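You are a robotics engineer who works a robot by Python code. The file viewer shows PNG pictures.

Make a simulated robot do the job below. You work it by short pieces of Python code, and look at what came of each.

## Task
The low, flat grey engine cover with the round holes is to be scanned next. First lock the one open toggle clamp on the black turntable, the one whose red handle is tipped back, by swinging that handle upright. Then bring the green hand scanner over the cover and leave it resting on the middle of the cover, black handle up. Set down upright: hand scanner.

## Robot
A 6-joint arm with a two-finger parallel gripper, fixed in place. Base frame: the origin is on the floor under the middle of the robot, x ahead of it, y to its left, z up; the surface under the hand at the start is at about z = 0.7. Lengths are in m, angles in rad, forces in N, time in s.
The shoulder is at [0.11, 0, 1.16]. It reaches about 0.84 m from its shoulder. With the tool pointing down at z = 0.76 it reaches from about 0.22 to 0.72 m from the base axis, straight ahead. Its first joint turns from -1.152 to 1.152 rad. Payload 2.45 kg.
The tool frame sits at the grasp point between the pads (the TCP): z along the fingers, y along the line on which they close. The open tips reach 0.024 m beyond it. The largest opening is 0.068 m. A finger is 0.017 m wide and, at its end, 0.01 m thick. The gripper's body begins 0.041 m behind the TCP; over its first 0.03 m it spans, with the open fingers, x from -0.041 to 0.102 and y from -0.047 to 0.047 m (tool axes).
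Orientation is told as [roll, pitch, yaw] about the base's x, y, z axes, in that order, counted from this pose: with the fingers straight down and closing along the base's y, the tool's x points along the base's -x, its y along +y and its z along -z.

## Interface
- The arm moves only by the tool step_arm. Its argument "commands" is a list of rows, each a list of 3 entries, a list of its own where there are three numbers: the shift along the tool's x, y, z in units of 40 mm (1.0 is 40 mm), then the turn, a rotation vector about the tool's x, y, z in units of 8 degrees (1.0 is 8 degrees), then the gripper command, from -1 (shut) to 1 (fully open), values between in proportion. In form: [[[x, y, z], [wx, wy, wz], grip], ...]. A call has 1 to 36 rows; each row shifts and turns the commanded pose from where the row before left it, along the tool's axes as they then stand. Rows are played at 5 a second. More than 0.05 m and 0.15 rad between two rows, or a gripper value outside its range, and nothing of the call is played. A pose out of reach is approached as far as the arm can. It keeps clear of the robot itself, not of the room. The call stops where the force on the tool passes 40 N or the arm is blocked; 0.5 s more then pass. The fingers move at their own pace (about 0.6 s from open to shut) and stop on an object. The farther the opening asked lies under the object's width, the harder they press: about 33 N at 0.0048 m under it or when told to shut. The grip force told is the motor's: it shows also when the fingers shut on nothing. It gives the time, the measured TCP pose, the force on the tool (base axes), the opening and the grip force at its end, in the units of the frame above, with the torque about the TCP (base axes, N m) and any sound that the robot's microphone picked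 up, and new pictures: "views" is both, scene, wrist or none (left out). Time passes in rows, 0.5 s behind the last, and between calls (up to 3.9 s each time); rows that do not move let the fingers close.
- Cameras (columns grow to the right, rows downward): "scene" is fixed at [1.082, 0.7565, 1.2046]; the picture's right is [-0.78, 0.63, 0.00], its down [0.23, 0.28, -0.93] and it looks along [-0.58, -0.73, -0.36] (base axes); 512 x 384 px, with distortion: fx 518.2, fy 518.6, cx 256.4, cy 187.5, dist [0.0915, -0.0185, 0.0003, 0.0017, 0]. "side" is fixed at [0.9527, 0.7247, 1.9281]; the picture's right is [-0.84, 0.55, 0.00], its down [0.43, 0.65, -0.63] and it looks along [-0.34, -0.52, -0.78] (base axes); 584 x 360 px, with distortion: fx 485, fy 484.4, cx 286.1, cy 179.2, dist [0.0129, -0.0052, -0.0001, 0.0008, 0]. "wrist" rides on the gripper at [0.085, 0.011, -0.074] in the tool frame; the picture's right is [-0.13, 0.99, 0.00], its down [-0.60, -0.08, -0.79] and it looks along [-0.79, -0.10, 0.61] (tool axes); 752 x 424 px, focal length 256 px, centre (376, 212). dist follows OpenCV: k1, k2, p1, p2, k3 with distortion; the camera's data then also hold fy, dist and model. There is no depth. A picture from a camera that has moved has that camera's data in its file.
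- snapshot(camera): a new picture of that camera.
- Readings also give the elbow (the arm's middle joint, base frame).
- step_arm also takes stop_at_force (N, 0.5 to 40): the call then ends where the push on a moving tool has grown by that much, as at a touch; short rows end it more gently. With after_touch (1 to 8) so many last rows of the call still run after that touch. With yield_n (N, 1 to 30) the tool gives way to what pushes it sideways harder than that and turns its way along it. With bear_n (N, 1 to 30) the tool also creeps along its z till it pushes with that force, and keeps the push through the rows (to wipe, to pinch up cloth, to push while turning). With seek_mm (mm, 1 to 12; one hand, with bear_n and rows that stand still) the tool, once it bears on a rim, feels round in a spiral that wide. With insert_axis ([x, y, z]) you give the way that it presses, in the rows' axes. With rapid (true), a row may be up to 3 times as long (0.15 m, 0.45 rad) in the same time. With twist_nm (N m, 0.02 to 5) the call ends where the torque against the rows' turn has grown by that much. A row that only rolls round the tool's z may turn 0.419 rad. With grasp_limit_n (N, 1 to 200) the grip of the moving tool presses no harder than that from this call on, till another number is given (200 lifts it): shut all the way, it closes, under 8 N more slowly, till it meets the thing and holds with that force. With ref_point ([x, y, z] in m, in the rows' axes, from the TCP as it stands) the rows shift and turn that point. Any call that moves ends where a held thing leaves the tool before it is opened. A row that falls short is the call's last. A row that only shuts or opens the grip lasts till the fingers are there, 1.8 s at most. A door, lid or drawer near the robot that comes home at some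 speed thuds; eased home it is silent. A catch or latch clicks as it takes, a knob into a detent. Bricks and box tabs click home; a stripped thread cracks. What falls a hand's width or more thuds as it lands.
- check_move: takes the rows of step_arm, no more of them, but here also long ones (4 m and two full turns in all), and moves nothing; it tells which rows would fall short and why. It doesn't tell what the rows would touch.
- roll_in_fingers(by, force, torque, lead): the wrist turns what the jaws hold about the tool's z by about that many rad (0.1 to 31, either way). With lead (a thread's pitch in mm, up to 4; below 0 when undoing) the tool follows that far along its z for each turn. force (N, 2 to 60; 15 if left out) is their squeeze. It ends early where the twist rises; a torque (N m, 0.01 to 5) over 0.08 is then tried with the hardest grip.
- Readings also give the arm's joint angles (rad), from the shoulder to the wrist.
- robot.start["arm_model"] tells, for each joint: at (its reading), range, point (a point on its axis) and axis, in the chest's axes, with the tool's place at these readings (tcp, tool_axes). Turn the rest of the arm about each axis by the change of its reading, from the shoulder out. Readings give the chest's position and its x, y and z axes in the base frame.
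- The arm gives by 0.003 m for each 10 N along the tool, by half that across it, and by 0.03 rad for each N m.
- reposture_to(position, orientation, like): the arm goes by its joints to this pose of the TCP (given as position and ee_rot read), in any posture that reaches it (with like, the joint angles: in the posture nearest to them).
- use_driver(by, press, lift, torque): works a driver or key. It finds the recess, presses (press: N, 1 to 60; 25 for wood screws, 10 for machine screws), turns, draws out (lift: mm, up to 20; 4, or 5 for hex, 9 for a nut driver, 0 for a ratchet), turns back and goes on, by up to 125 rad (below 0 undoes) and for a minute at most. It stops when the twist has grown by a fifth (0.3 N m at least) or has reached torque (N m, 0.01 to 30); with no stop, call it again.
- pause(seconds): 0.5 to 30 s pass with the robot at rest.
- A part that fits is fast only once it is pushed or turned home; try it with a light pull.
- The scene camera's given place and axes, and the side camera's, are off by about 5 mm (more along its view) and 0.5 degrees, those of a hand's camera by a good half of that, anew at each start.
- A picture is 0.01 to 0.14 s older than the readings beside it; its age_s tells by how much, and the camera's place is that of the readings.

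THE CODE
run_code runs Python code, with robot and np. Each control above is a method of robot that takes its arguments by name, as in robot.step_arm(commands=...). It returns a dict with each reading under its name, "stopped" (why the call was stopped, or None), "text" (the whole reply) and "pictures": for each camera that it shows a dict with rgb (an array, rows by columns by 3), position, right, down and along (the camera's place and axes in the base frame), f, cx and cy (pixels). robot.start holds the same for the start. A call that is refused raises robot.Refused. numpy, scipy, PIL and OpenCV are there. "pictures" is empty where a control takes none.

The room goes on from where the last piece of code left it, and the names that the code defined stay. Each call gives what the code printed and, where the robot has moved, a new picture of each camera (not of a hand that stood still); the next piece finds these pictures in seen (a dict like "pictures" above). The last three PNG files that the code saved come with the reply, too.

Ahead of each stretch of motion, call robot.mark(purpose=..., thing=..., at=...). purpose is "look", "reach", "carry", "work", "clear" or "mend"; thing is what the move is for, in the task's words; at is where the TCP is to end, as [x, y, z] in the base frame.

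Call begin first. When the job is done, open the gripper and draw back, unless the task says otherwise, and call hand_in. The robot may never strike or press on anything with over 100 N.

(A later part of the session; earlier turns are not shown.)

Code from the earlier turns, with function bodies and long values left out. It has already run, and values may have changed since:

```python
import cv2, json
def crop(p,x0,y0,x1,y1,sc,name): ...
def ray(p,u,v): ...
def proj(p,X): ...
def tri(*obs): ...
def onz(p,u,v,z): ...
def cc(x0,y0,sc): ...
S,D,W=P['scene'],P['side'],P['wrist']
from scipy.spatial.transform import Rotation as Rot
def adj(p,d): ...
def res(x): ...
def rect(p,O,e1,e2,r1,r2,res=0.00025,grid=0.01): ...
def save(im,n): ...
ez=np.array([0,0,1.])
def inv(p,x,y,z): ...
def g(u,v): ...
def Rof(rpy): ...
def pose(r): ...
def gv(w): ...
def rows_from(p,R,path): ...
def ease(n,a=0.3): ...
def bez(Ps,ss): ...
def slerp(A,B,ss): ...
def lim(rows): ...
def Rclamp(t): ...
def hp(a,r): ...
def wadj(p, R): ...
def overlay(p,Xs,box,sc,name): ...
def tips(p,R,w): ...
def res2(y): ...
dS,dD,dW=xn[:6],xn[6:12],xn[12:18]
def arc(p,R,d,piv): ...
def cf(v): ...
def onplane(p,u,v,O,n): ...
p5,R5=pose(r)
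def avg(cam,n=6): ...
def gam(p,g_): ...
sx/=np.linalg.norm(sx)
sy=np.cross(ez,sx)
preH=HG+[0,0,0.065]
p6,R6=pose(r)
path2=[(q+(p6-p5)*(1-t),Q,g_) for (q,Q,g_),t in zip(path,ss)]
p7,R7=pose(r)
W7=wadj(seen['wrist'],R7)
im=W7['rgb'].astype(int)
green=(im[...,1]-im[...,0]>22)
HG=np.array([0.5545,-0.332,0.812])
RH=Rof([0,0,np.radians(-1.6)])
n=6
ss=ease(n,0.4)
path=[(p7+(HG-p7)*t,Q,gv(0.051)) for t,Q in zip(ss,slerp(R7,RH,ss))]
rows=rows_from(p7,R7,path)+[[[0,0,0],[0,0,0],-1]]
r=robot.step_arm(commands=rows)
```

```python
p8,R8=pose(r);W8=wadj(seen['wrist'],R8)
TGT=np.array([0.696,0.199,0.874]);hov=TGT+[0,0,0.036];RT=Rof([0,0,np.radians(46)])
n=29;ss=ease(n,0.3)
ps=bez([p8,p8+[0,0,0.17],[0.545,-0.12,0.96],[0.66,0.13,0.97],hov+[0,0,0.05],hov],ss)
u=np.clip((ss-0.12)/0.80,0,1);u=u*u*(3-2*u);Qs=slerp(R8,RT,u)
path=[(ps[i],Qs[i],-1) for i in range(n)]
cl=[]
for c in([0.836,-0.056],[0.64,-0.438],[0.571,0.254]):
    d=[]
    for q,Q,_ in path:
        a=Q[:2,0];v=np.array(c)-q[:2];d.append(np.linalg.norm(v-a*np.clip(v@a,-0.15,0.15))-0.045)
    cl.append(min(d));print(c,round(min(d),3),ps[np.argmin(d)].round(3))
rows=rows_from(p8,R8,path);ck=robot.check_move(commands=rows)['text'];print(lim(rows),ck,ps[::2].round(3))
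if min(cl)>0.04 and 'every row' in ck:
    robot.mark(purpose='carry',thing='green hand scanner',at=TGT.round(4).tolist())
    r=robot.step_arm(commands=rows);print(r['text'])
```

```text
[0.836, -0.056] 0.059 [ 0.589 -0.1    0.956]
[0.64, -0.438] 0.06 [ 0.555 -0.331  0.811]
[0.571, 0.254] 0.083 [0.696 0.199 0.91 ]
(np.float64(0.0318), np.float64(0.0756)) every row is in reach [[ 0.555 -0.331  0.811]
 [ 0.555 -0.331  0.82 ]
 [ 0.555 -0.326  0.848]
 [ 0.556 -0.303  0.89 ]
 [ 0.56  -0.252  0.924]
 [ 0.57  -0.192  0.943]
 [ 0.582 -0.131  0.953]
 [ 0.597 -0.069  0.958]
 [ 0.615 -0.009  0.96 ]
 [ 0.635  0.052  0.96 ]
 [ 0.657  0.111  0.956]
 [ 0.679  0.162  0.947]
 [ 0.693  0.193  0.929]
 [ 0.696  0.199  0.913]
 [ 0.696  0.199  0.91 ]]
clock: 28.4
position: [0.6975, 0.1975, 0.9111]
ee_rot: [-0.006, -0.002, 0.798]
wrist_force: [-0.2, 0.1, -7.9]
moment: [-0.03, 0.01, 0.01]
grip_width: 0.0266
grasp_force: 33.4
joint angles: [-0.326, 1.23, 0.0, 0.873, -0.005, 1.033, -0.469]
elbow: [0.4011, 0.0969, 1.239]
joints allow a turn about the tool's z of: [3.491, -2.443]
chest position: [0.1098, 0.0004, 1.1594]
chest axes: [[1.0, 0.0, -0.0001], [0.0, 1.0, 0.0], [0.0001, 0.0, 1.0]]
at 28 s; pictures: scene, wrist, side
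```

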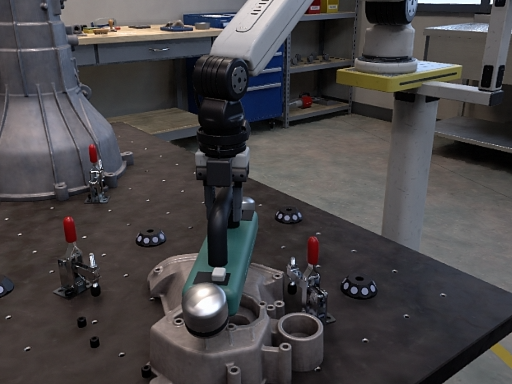

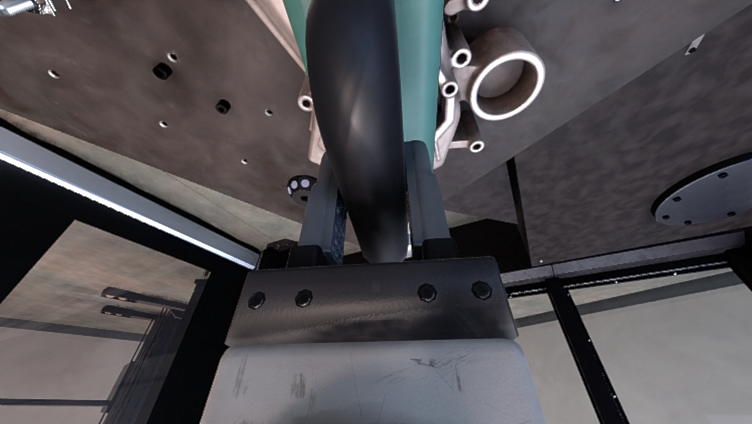

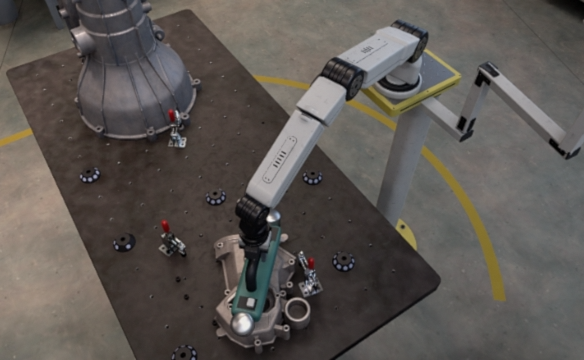

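```python
p9,R9=pose(r);W9=wadj(seen['wrist'],R9);S9=adj(seen['scene'],dS);D9=adj(seen['side'],dD)
print(onz(W9,305.5,102.5,0.772),onz(W9,461.5,58.5,0.739),onz(W9,450,89,0.772))
def body(p,R):
    M=R@R8.T;return lambda a,b,z:p+M@(np.array([0.555,-0.331,0.70])+a*sx+b*sy+z*ez-p8)
B=body(p9,R9)
Xs=[B(a,0,0.054) for a in(-0.1515,0.1515)]+[B(a,b,z) for a in(-0.128,0.128) for b in(-0.034,0.034) for z in (0.01,0.048)]+[B(a,b,0) for a in(0.054,0.077) for b in(-0.028,0.028)]
overlay(S9,Xs,(140,170,340,384),5,'a.png');overlay(D9,Xs,(200,195,335,360),6,'b.png')
overlay(W9,[[0.7945,0.223,0.772],[0.7457,0.277,0.772],[0.679,0.262,0.772],[0.7045,0.341,0.7585],[0.6277,0.2405,0.739]],(240,0,560,200),4,'c.png')
```

```text
[0.7656 0.1696 0.772 ] [0.6624 0.2642 0.739 ] [0.679  0.2603 0.772 ]
at 28 s; pictures: a.png, b.png, c.png
```

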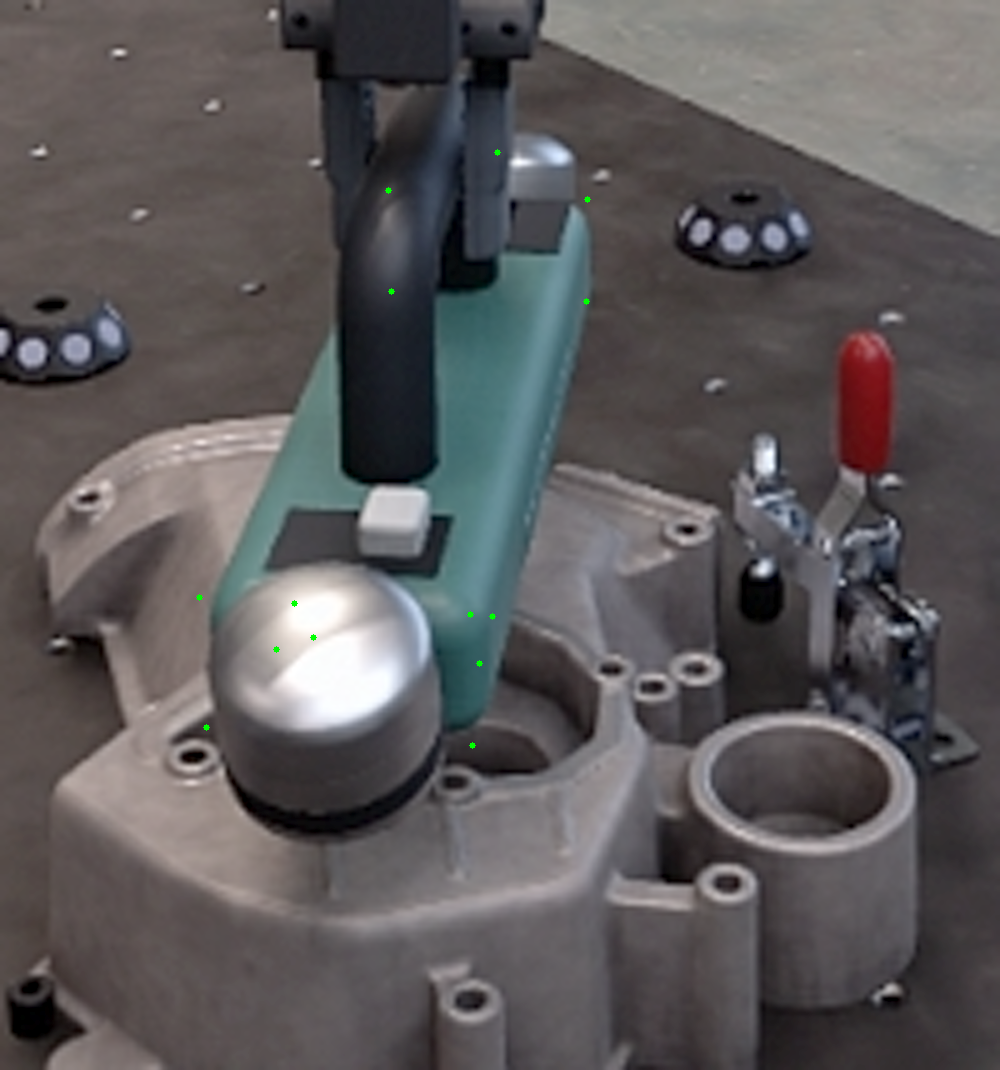

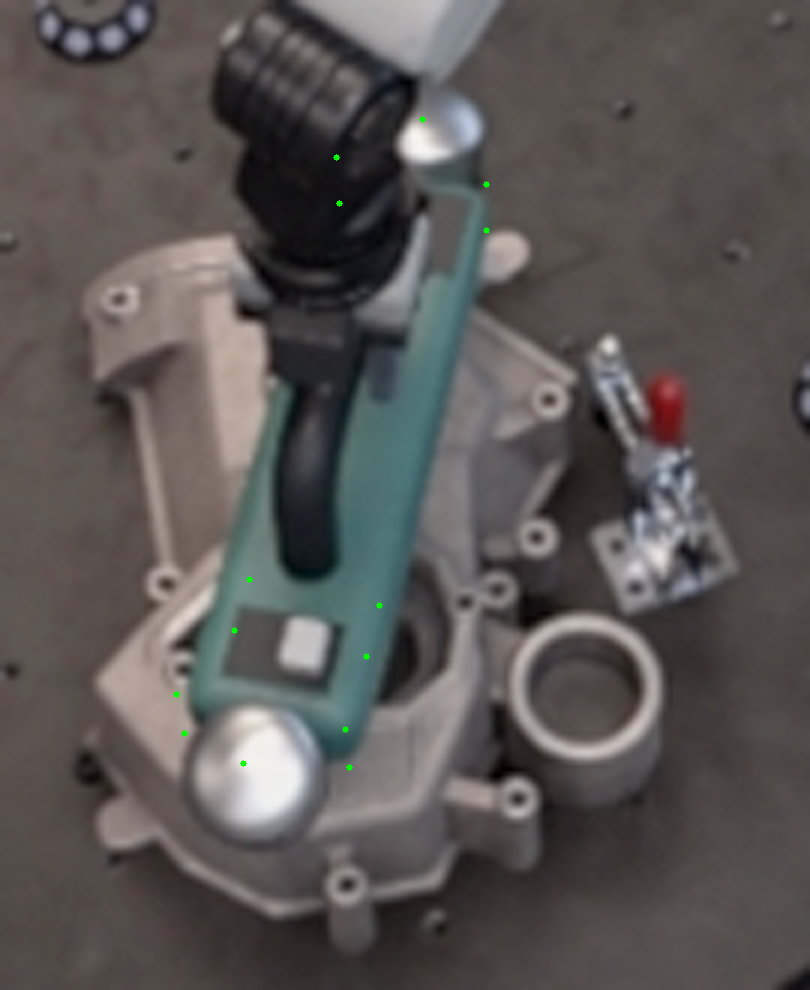

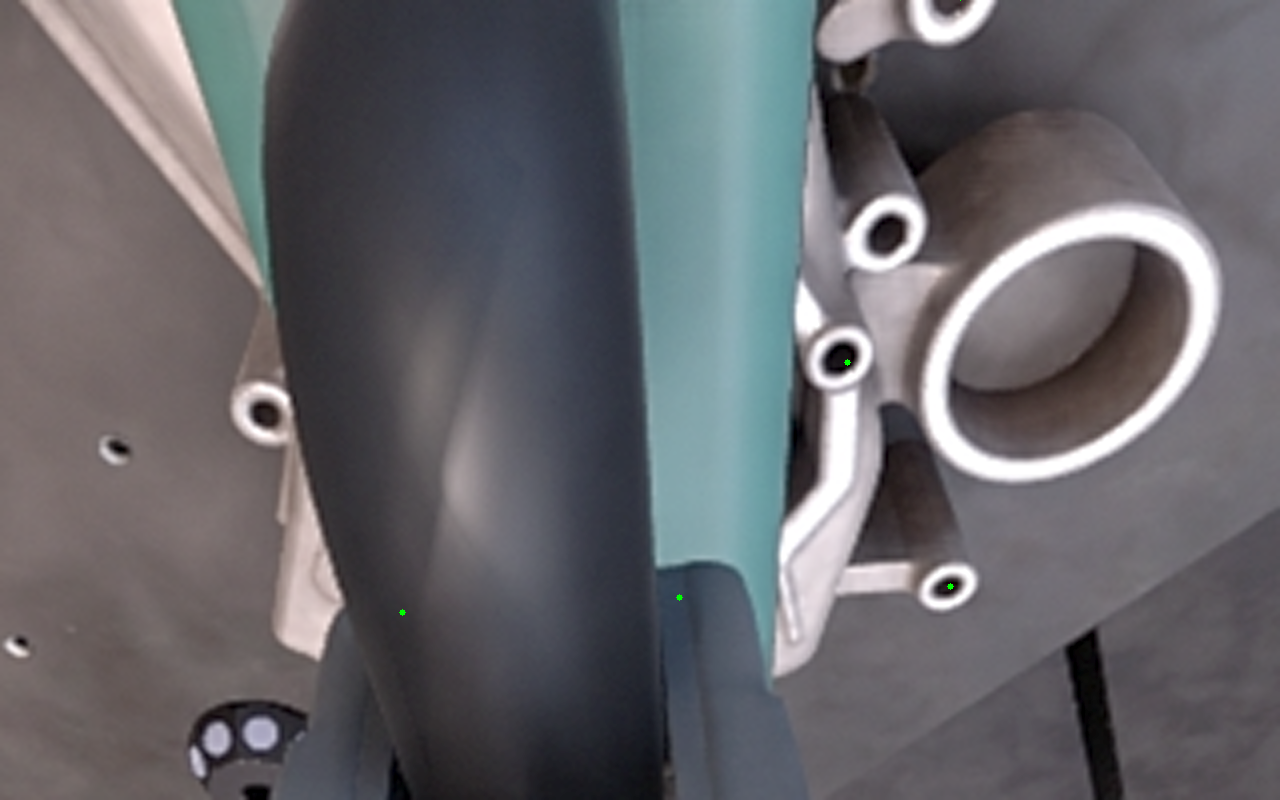

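```python
dz=np.cumsum([0.003,0.005,0.005,0.005,0.004,0.003,0.003,0.002,0.002,0.002,0.002,0.002,0.002,0.002,0.002])
path=[(p9+np.array([0,0.0005,0])*min(1,d/0.02)-[0,0,d],R9,-1) for d in dz]
robot.mark(purpose='carry',thing='green hand scanner',at=[0.6975,0.198,0.874])
r=robot.step_arm(commands=rows_from(p9,R9,path),stop_at_force=6);print(r['text'])
p10,R10=pose(r);print(R10.T@r['wrist_force'],R10.T@r['moment'])
```

```text
clock: 31.3
position: [0.6976, 0.1972, 0.88]
ee_rot: [-0.006, -0.002, 0.798]
wrist_force: [-0.1, -0.5, -7.4]
moment: [-0.02, -0.01, 0.0]
grip_width: 0.0266
grasp_force: 33.2
joint angles: [-0.326, 1.302, 0.0, 0.833, -0.005, 1.002, -0.468]
elbow: [0.4096, 0.1007, 1.2164]
joints allow a turn about the tool's z of: [3.491, -2.443]
chest position: [0.1097, 0.0004, 1.1594]
chest axes: [[1.0, 0.0, -0.0001], [0.0, 1.0, 0.0], [0.0001, 0.0, 1.0]]
stopped in row 12: the force on the tool changed by as much as was asked; the commanded pose now lies on the row's line, as far along as the tool got
[ 0.44259376 -0.23307438  7.40066126] [ 2.11223707e-02  7.33743905e-03 -8.62707208e-05]
at 31 s; pictures: scene, wrist, side
```

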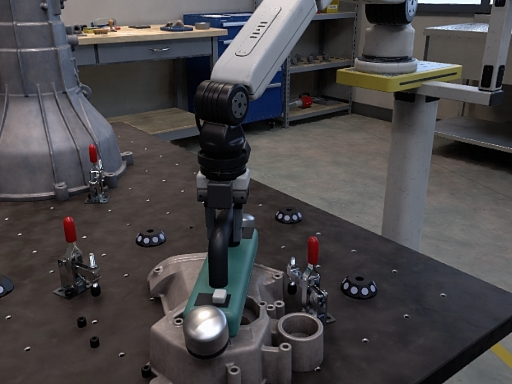

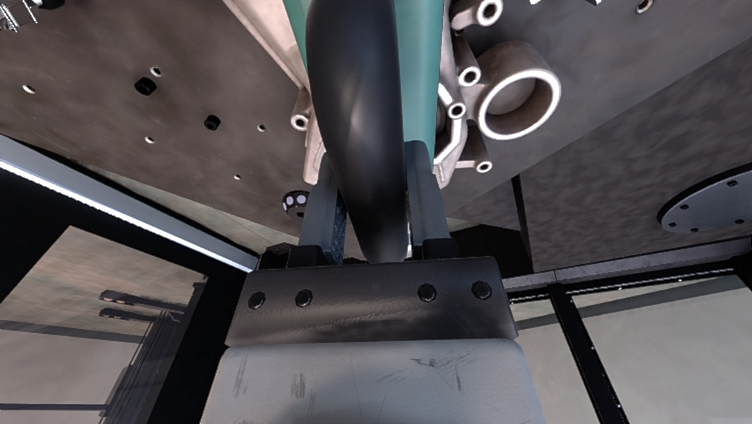

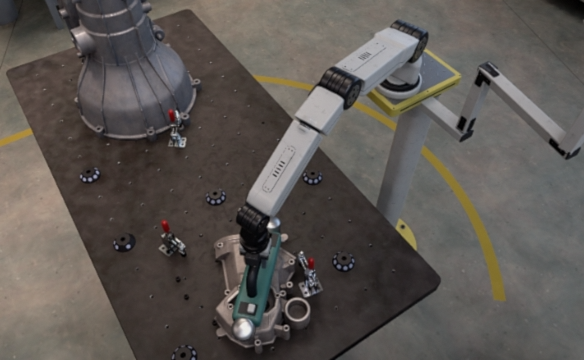

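```python
W10=seen['wrist'];S10=seen['scene']
path=[(p10-[0,0,d],R10,-1) for d in (0.001,0.002,0.003,0.003,0.003,0.003)]
r=robot.step_arm(commands=rows_from(p10,R10,path));print(r['text'])
p11,R11=pose(r);print(R11.T@r['wrist_force'],R11.T@r['moment'])
```

```text
clock: 32.6
position: [0.6973, 0.1971, 0.8798]
ee_rot: [-0.007, -0.006, 0.795]
wrist_force: [-3.9, -1.3, -1.1]
mean force: [-3.65, -1.04, -0.9]
moment: [0.05, -0.05, -0.01]
grip_width: 0.0266
grasp_force: 32.8
joint angles: [-0.326, 1.3, 0.0, 0.838, -0.005, 0.997, -0.468]
elbow: [0.4071, 0.099, 1.216]
joints allow a turn about the tool's z of: [3.491, -2.443]
chest position: [0.1095, 0.0004, 1.1594]
chest axes: [[1.0, 0.0, 0.0001], [0.0, 1.0, 0.0], [-0.0001, 0.0, 1.0]]
[3.66566737 1.88119808 1.06488334] [ 0.00073893 -0.07063572  0.01049045]
at 33 s; pictures: scene, wrist, side
```

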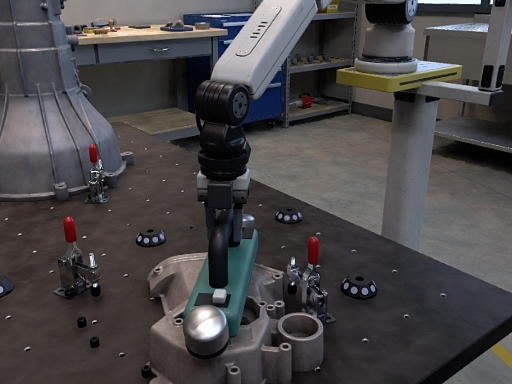

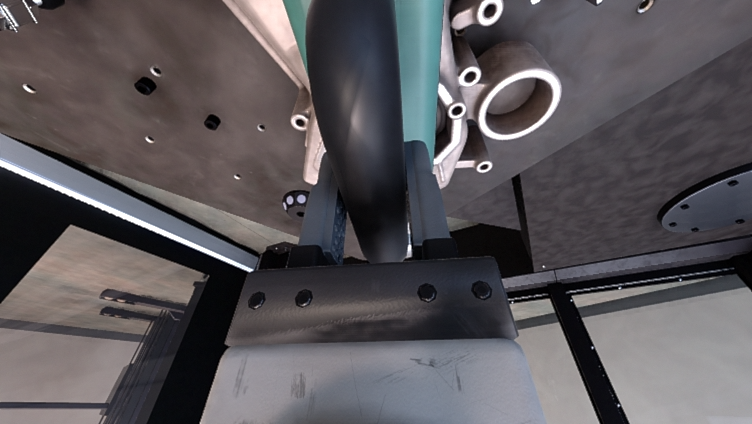

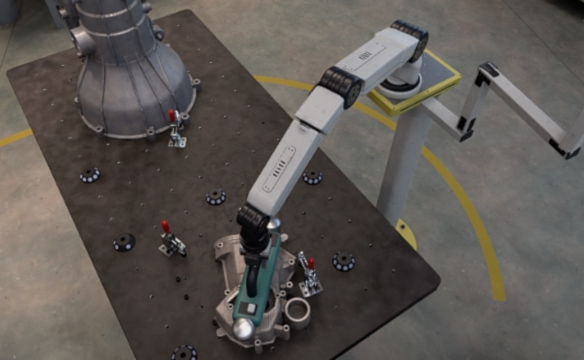

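```python
q=robot.snapshot(camera='wrist');print(q.keys(),q['text'])
if 'moment' in q:
    rs=[robot.snapshot(camera='wrist') for _ in range(12)]
    F=np.array([a['wrist_force'] for a in rs]);M=np.array([a['moment'] for a in rs])
    print(R11.T@F.mean(0),R11.T@M.mean(0),F.std(0),M.std(0),rs[-1]['clock'])
W11=q['pictures']['wrist']
save(np.hstack([cv2.resize(a['rgb'][0:280,280:460],None,fx=3,fy=3,interpolation=cv2.INTER_CUBIC) for a in(W8,W9,W11)]),'a.png')
S11=adj(avg('scene',4),dS);D11=adj(avg('side',4),dD)
B=body(p11,R11)
Xs=[B(a,0,0.054) for a in(-0.1515,0.1515)]+[B(a,b,z) for a in(-0.128,0.128) for b in(-0.034,0.034) for z in (0.01,0.048)]+[B(a,b,0) for a in(0.054,0.077,-0.054,-0.077) for b in(-0.028,0.028)]
overlay(S11,Xs,(140,190,340,384),6,'b.png');overlay(D11,Xs,(200,195,335,360),6,'c.png')
```

```text
dict_keys(['stopped', 'text', 'taken', 'pictures']) taken
at 33 s; pictures: a.png, b.png, c.png
```

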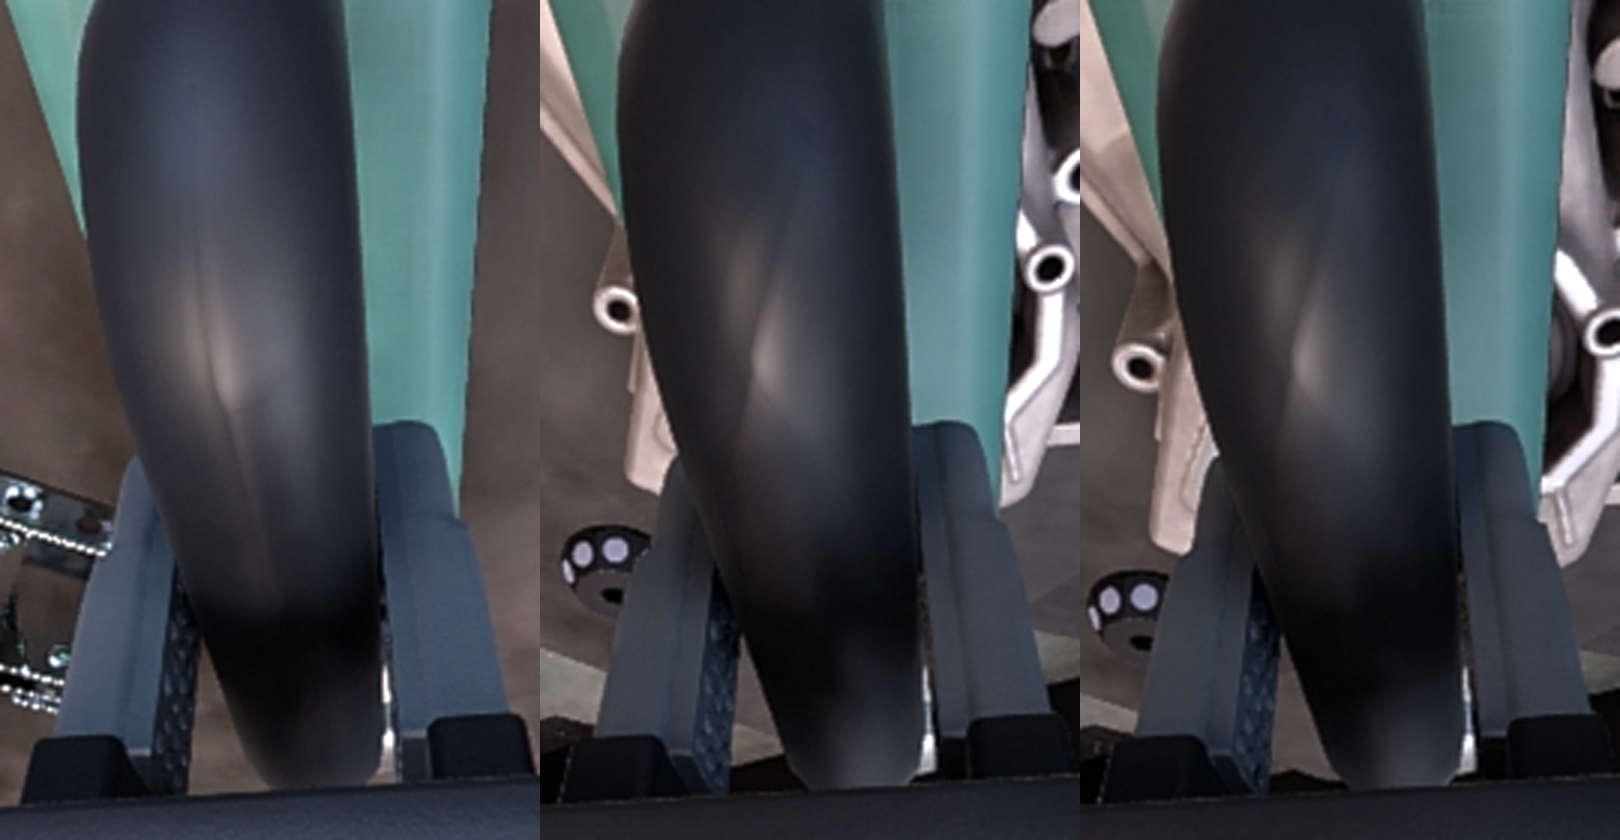

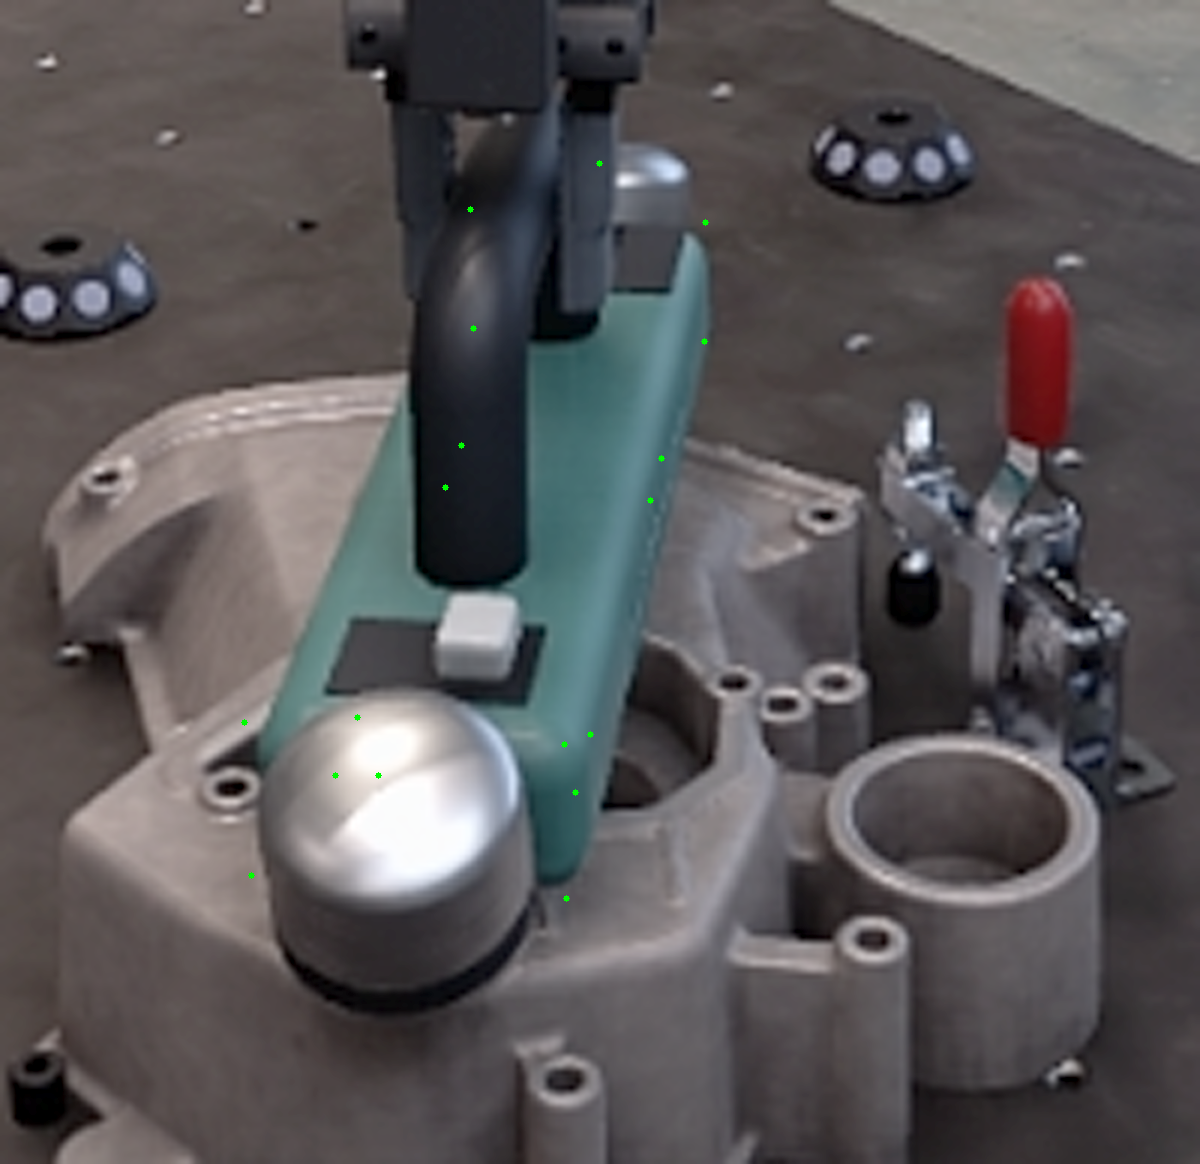

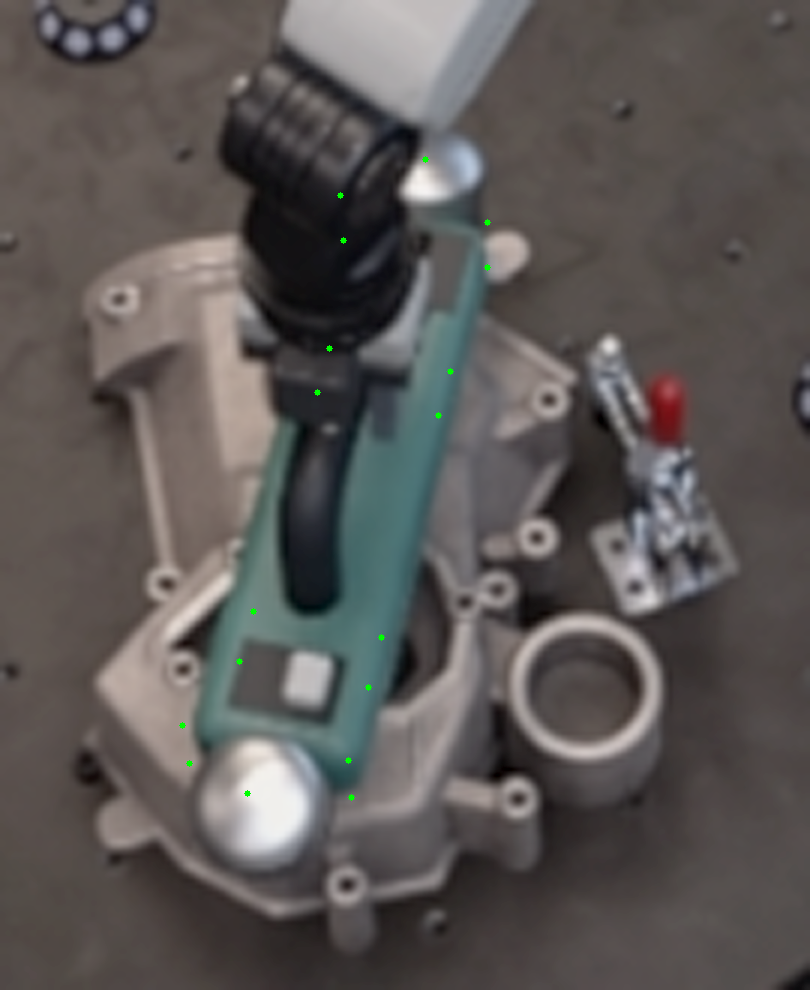

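```python
FA=p11+R11@np.array([-0.06,0,0.1105])
def tipd(p,R,d):
    M=Rot.from_rotvec(-R[:,1]*np.radians(d)).as_matrix();return FA+M@(p-FA),M@R
path=[(*tipd(p11,R11,d),-1) for d in np.arange(0.5,6.6,0.5)]
robot.mark(purpose='carry',thing='green hand scanner',at=tipd(p11,R11,5.5)[0].round(4).tolist())
r=robot.step_arm(commands=rows_from(p11,R11,path),stop_at_force=5,twist_nm=0.3);print(r['text'])
p12,R12=pose(r);print(R12.T@r['wrist_force'],R12.T@r['moment'],np.degrees(Rot.from_matrix(R11.T@R12).as_rotvec()),p12+R12@np.array([-0.06,0,0.1105])-FA)
```

```text
clock: 35.8
position: [0.69, 0.1902, 0.8742]
ee_rot: [-0.004, -0.106, 0.799]
wrist_force: [0.3, 0.1, -6.7]
moment: [-0.01, -0.06, 0.0]
grip_width: 0.0266
grasp_force: 32.6
joint angles: [-0.304, 1.218, 0.0, 1.028, 0.063, 0.803, -0.536]
elbow: [0.4038, 0.0921, 1.2412]
joints allow a turn about the tool's z of: [3.491, -2.443]
chest position: [0.1097, 0.0004, 1.1594]
chest axes: [[1.0, 0.0, -0.0001], [0.0, 1.0, 0.0], [0.0001, 0.0, 1.0]]
stopped in row 13: the force on the tool changed by as much as was asked; the commanded pose now lies on the row's line, as far along as the tool got
[ 0.42955434 -0.11848579  6.69264105] [ 0.04969329 -0.0346997  -0.00514855] [-0.18457674 -5.73074517 -0.19740337] [-0.00025189  0.00116573  0.00100449]
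at 36 s; pictures: scene, wrist, side
```

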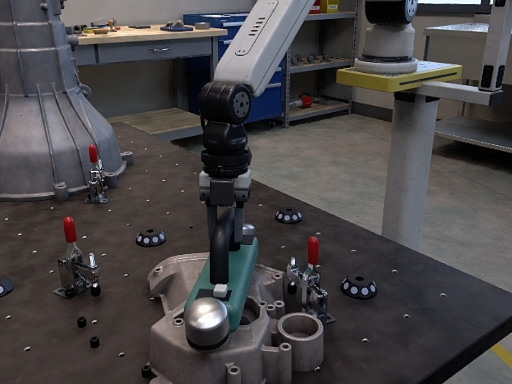

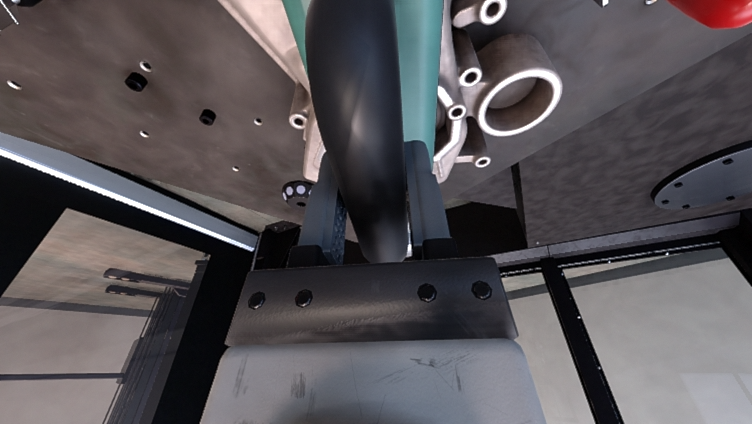

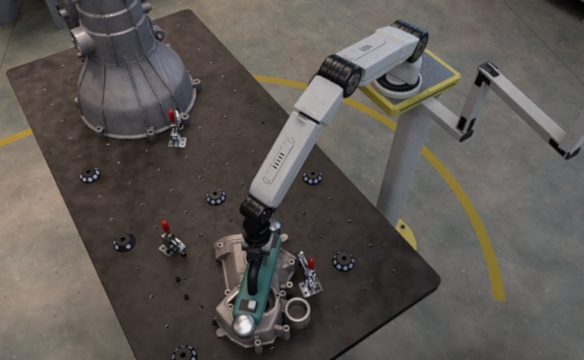

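```python
rad=np.array([0.58,0.19,0]);rad/=np.linalg.norm(rad)
path=[(p12-np.array([0,0,d])-rad*d*0.2,R12,-1) for d in (0.001,0.002,0.003,0.003,0.003,0.003)]
r=robot.step_arm(commands=rows_from(p12,R12,path));print(r['text'])
p13,R13=pose(r)
def cop(r):
    p,R=pose(r);Wt=np.array([0,0,-7.9]);F=R.T@(np.array(r['mean force'])-Wt)
    M=R.T@np.array(r['moment'])-np.cross([0,0,0.075],R.T@Wt)
    return F,M,((0.108*F[0]-M[1])/F[2],(M[0]+0.108*F[1])/F[2])
print(cop(r),p13+R13@[0,0,0.08])
```

```text
clock: 37.1
position: [0.6899, 0.1902, 0.8741]
ee_rot: [-0.006, -0.106, 0.799]
wrist_force: [-0.6, 0.2, 0.1]
mean force: [-1.88, -0.82, -1.3]
moment: [-0.15, 0.29, -0.03]
grip_width: 0.0266
grasp_force: 32.9
joint angles: [-0.304, 1.218, 0.0, 1.028, 0.063, 0.801, -0.536]
elbow: [0.4034, 0.0918, 1.2421]
joints allow a turn about the tool's z of: [3.491, -2.443]
chest position: [0.1096, 0.0004, 1.1594]
chest axes: [[1.0, 0.0, 0.0], [0.0, 1.0, 0.0], [0.0, 0.0, 1.0]]
(array([ 1.1898688 ,  0.73483468, -6.76838461]), array([-0.09592915,  0.24730321,  0.03889297]), (np.float64(0.017551807566658643), np.float64(0.00244770470296185))) [0.69614697 0.19593102 0.79455045]
at 37 s; pictures: scene, wrist, side
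```

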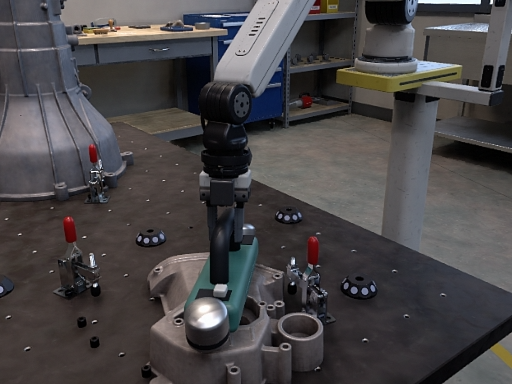

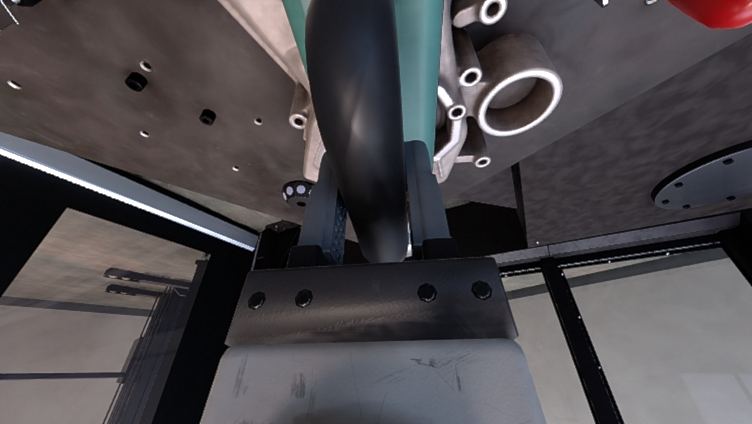

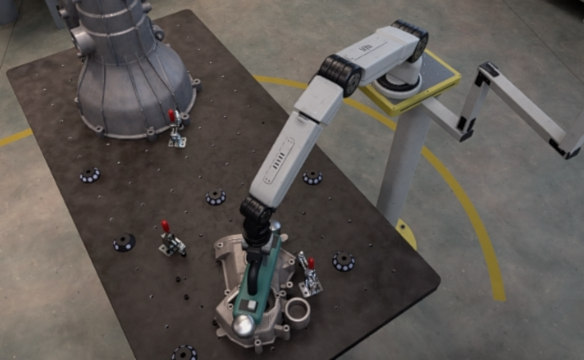

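```python
W13=seen['wrist'];S13=seen['scene']
END=np.array([0.62,0.165,1.0])
robot.mark(purpose='clear',thing='green hand scanner',at=END.tolist())
r=robot.step_arm(commands=[[[0,0,0],[0,0,0],gv(0.034)],[[0,0,0],[0,0,0],1]]);print(r['text'])
```

```text
clock: 39.0
position: [0.6885, 0.1889, 0.8736]
ee_rot: [-0.007, -0.108, 0.799]
wrist_force: [-0.4, 0.4, 0.3]
mean force: [-0.18, 0.2, -1.34]
moment: [0.0, -0.04, 0.02]
grip_width: 0.0675
grasp_force: 0.0
joint angles: [-0.302, 1.215, 0.0, 1.033, 0.063, 0.796, -0.538]
elbow: [0.4034, 0.0918, 1.2421]
joints allow a turn about the tool's z of: [3.491, -2.443]
chest position: [0.1096, 0.0004, 1.1594]
chest axes: [[1.0, 0.0, 0.0], [0.0, 1.0, 0.0], [0.0, 0.0, 1.0]]
at 39 s; pictures: scene, wrist, side
```

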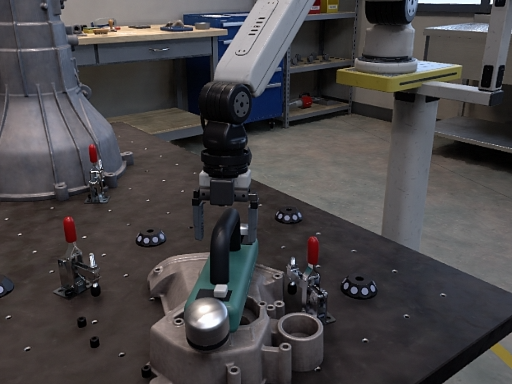

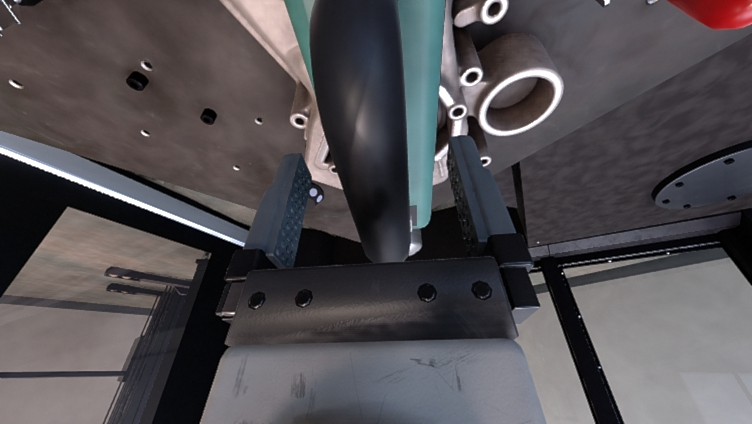

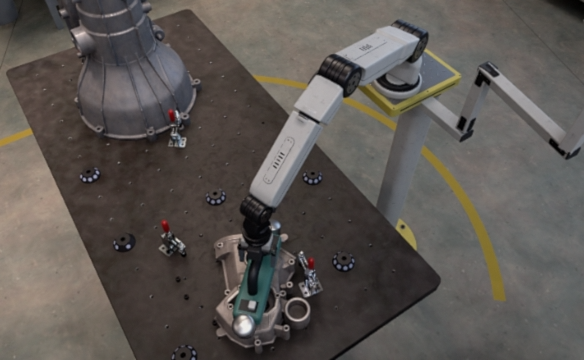

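```python
S14=seen['scene']
p14,R14=pose(r);END=np.array([0.60,0.14,1.02])
n=10;ss=ease(n,0.35)
ps=bez([p14,p14-0.10*R14[:,2],END],ss)
rows=rows_from(p14,R14,[(q,R14,1) for q in ps]);ck=robot.check_move(commands=rows)['text'];print(lim(rows),ck)
if 'every row' in ck:
    robot.mark(purpose='clear',thing='green hand scanner',at=END.tolist())
    r=robot.step_arm(commands=rows);print(r['text'])
Sf=adj(avg('scene',3),dS);Df=adj(avg('side',3),dD)
crop(Sf,140,190,340,384,5,'a.png');crop(Df,200,195,335,360,6,'b.png')
d1=np.abs(Sf['rgb'].astype(int)-S['rgb']).clip(0,85)*3;d2=np.abs(Sf['rgb'].astype(int)-S14['rgb']).clip(0,85)*3
save(cv2.resize(np.hstack([d1,d2]).astype(np.uint8),None,fx=1.5,fy=1.5),'c.png')
```

```text
(np.float64(0.0286), np.float64(0.0)) every row is in reach
clock: 41.4
position: [0.6026, 0.1418, 1.0192]
ee_rot: [-0.007, -0.108, 0.799]
wrist_force: [1.4, -0.2, -0.2]
moment: [0.02, -0.01, 0.0]
grip_width: 0.0675
grasp_force: 0.1
joint angles: [-0.264, 0.651, 0.0, 1.621, 0.07, 0.773, -0.583]
elbow: [0.3182, 0.0539, 1.3953]
joints allow a turn about the tool's z of: [3.491, -2.443]
chest position: [0.1096, 0.0004, 1.1594]
chest axes: [[1.0, 0.0, 0.0], [0.0, 1.0, 0.0], [0.0, 0.0, 1.0]]
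at 41 s; pictures: scene, wrist, side, a.png, b.png, c.png
```

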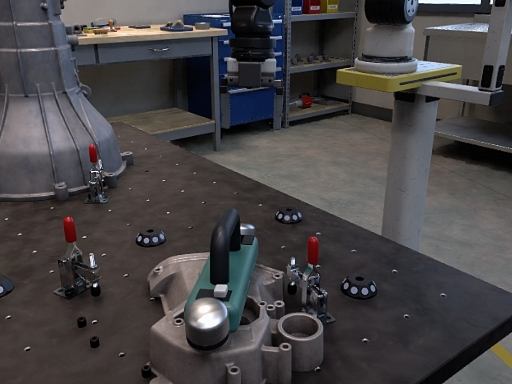

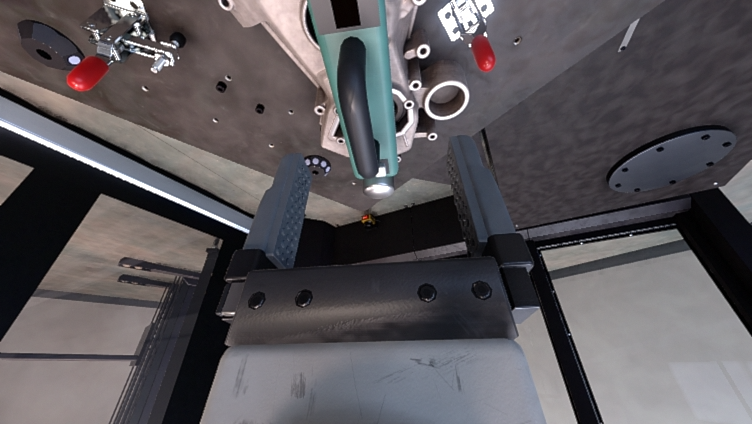

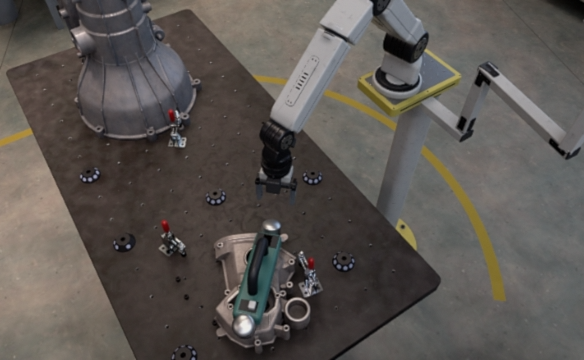

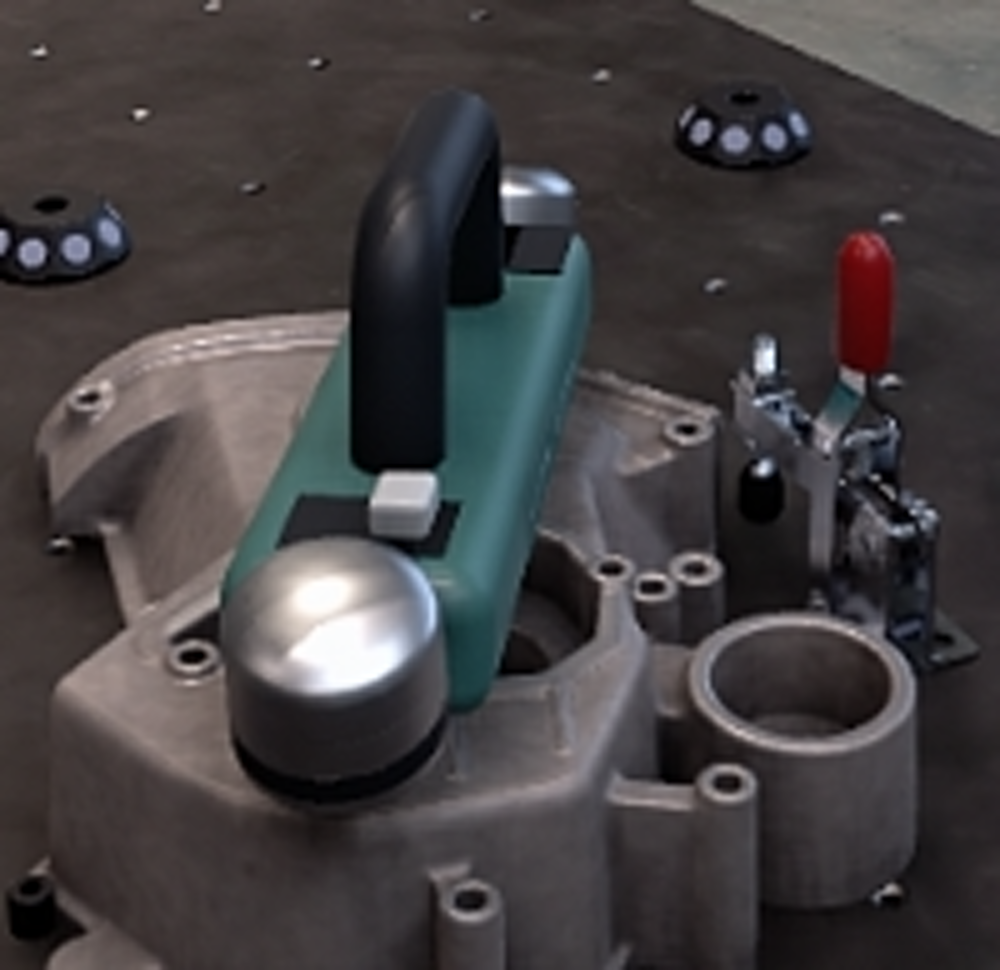

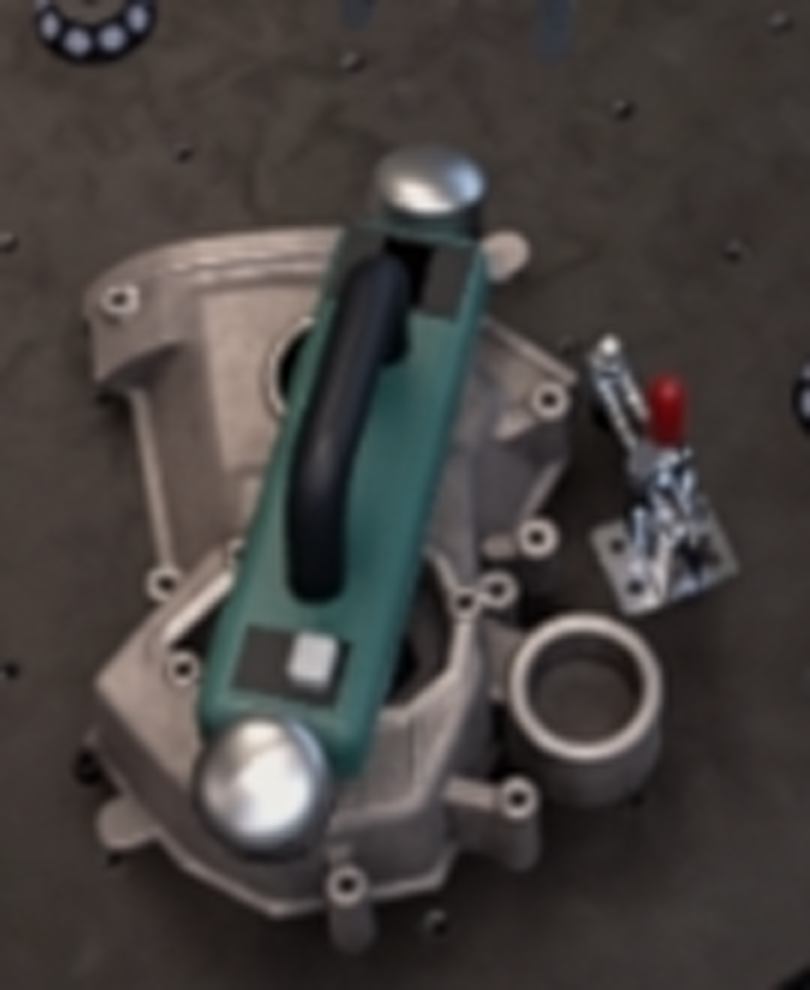

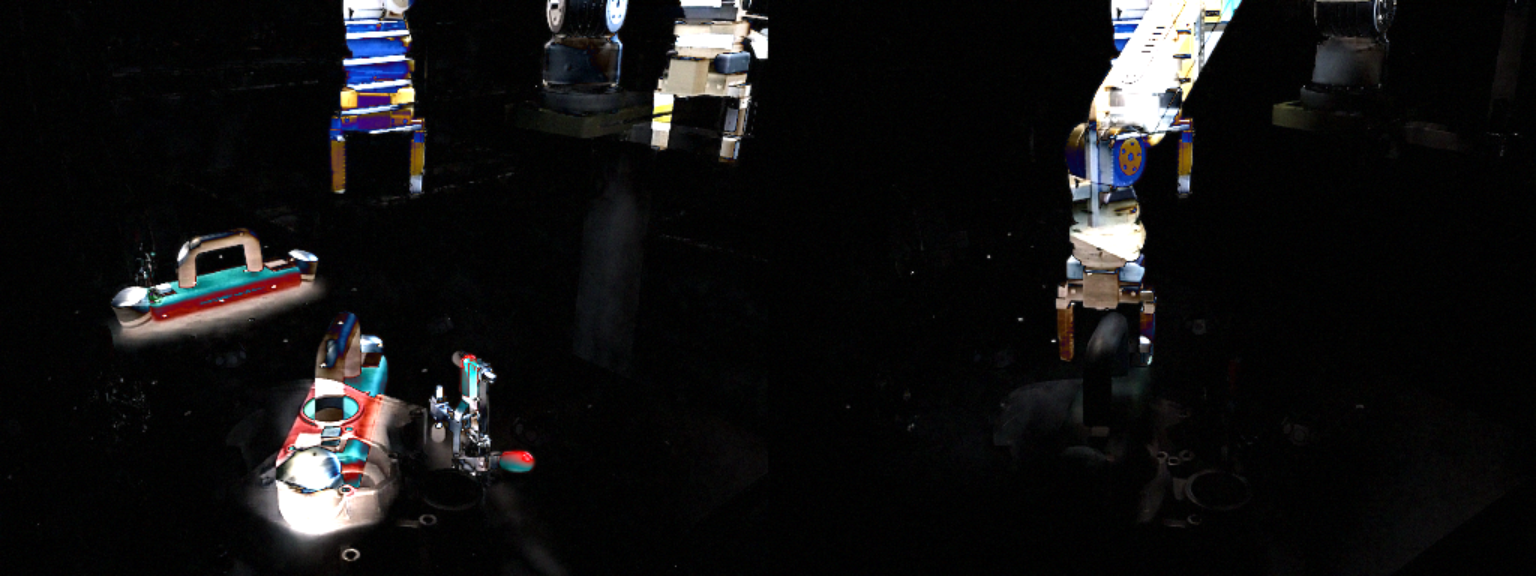

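Request:
hand_in()

```text
Handed in.
```

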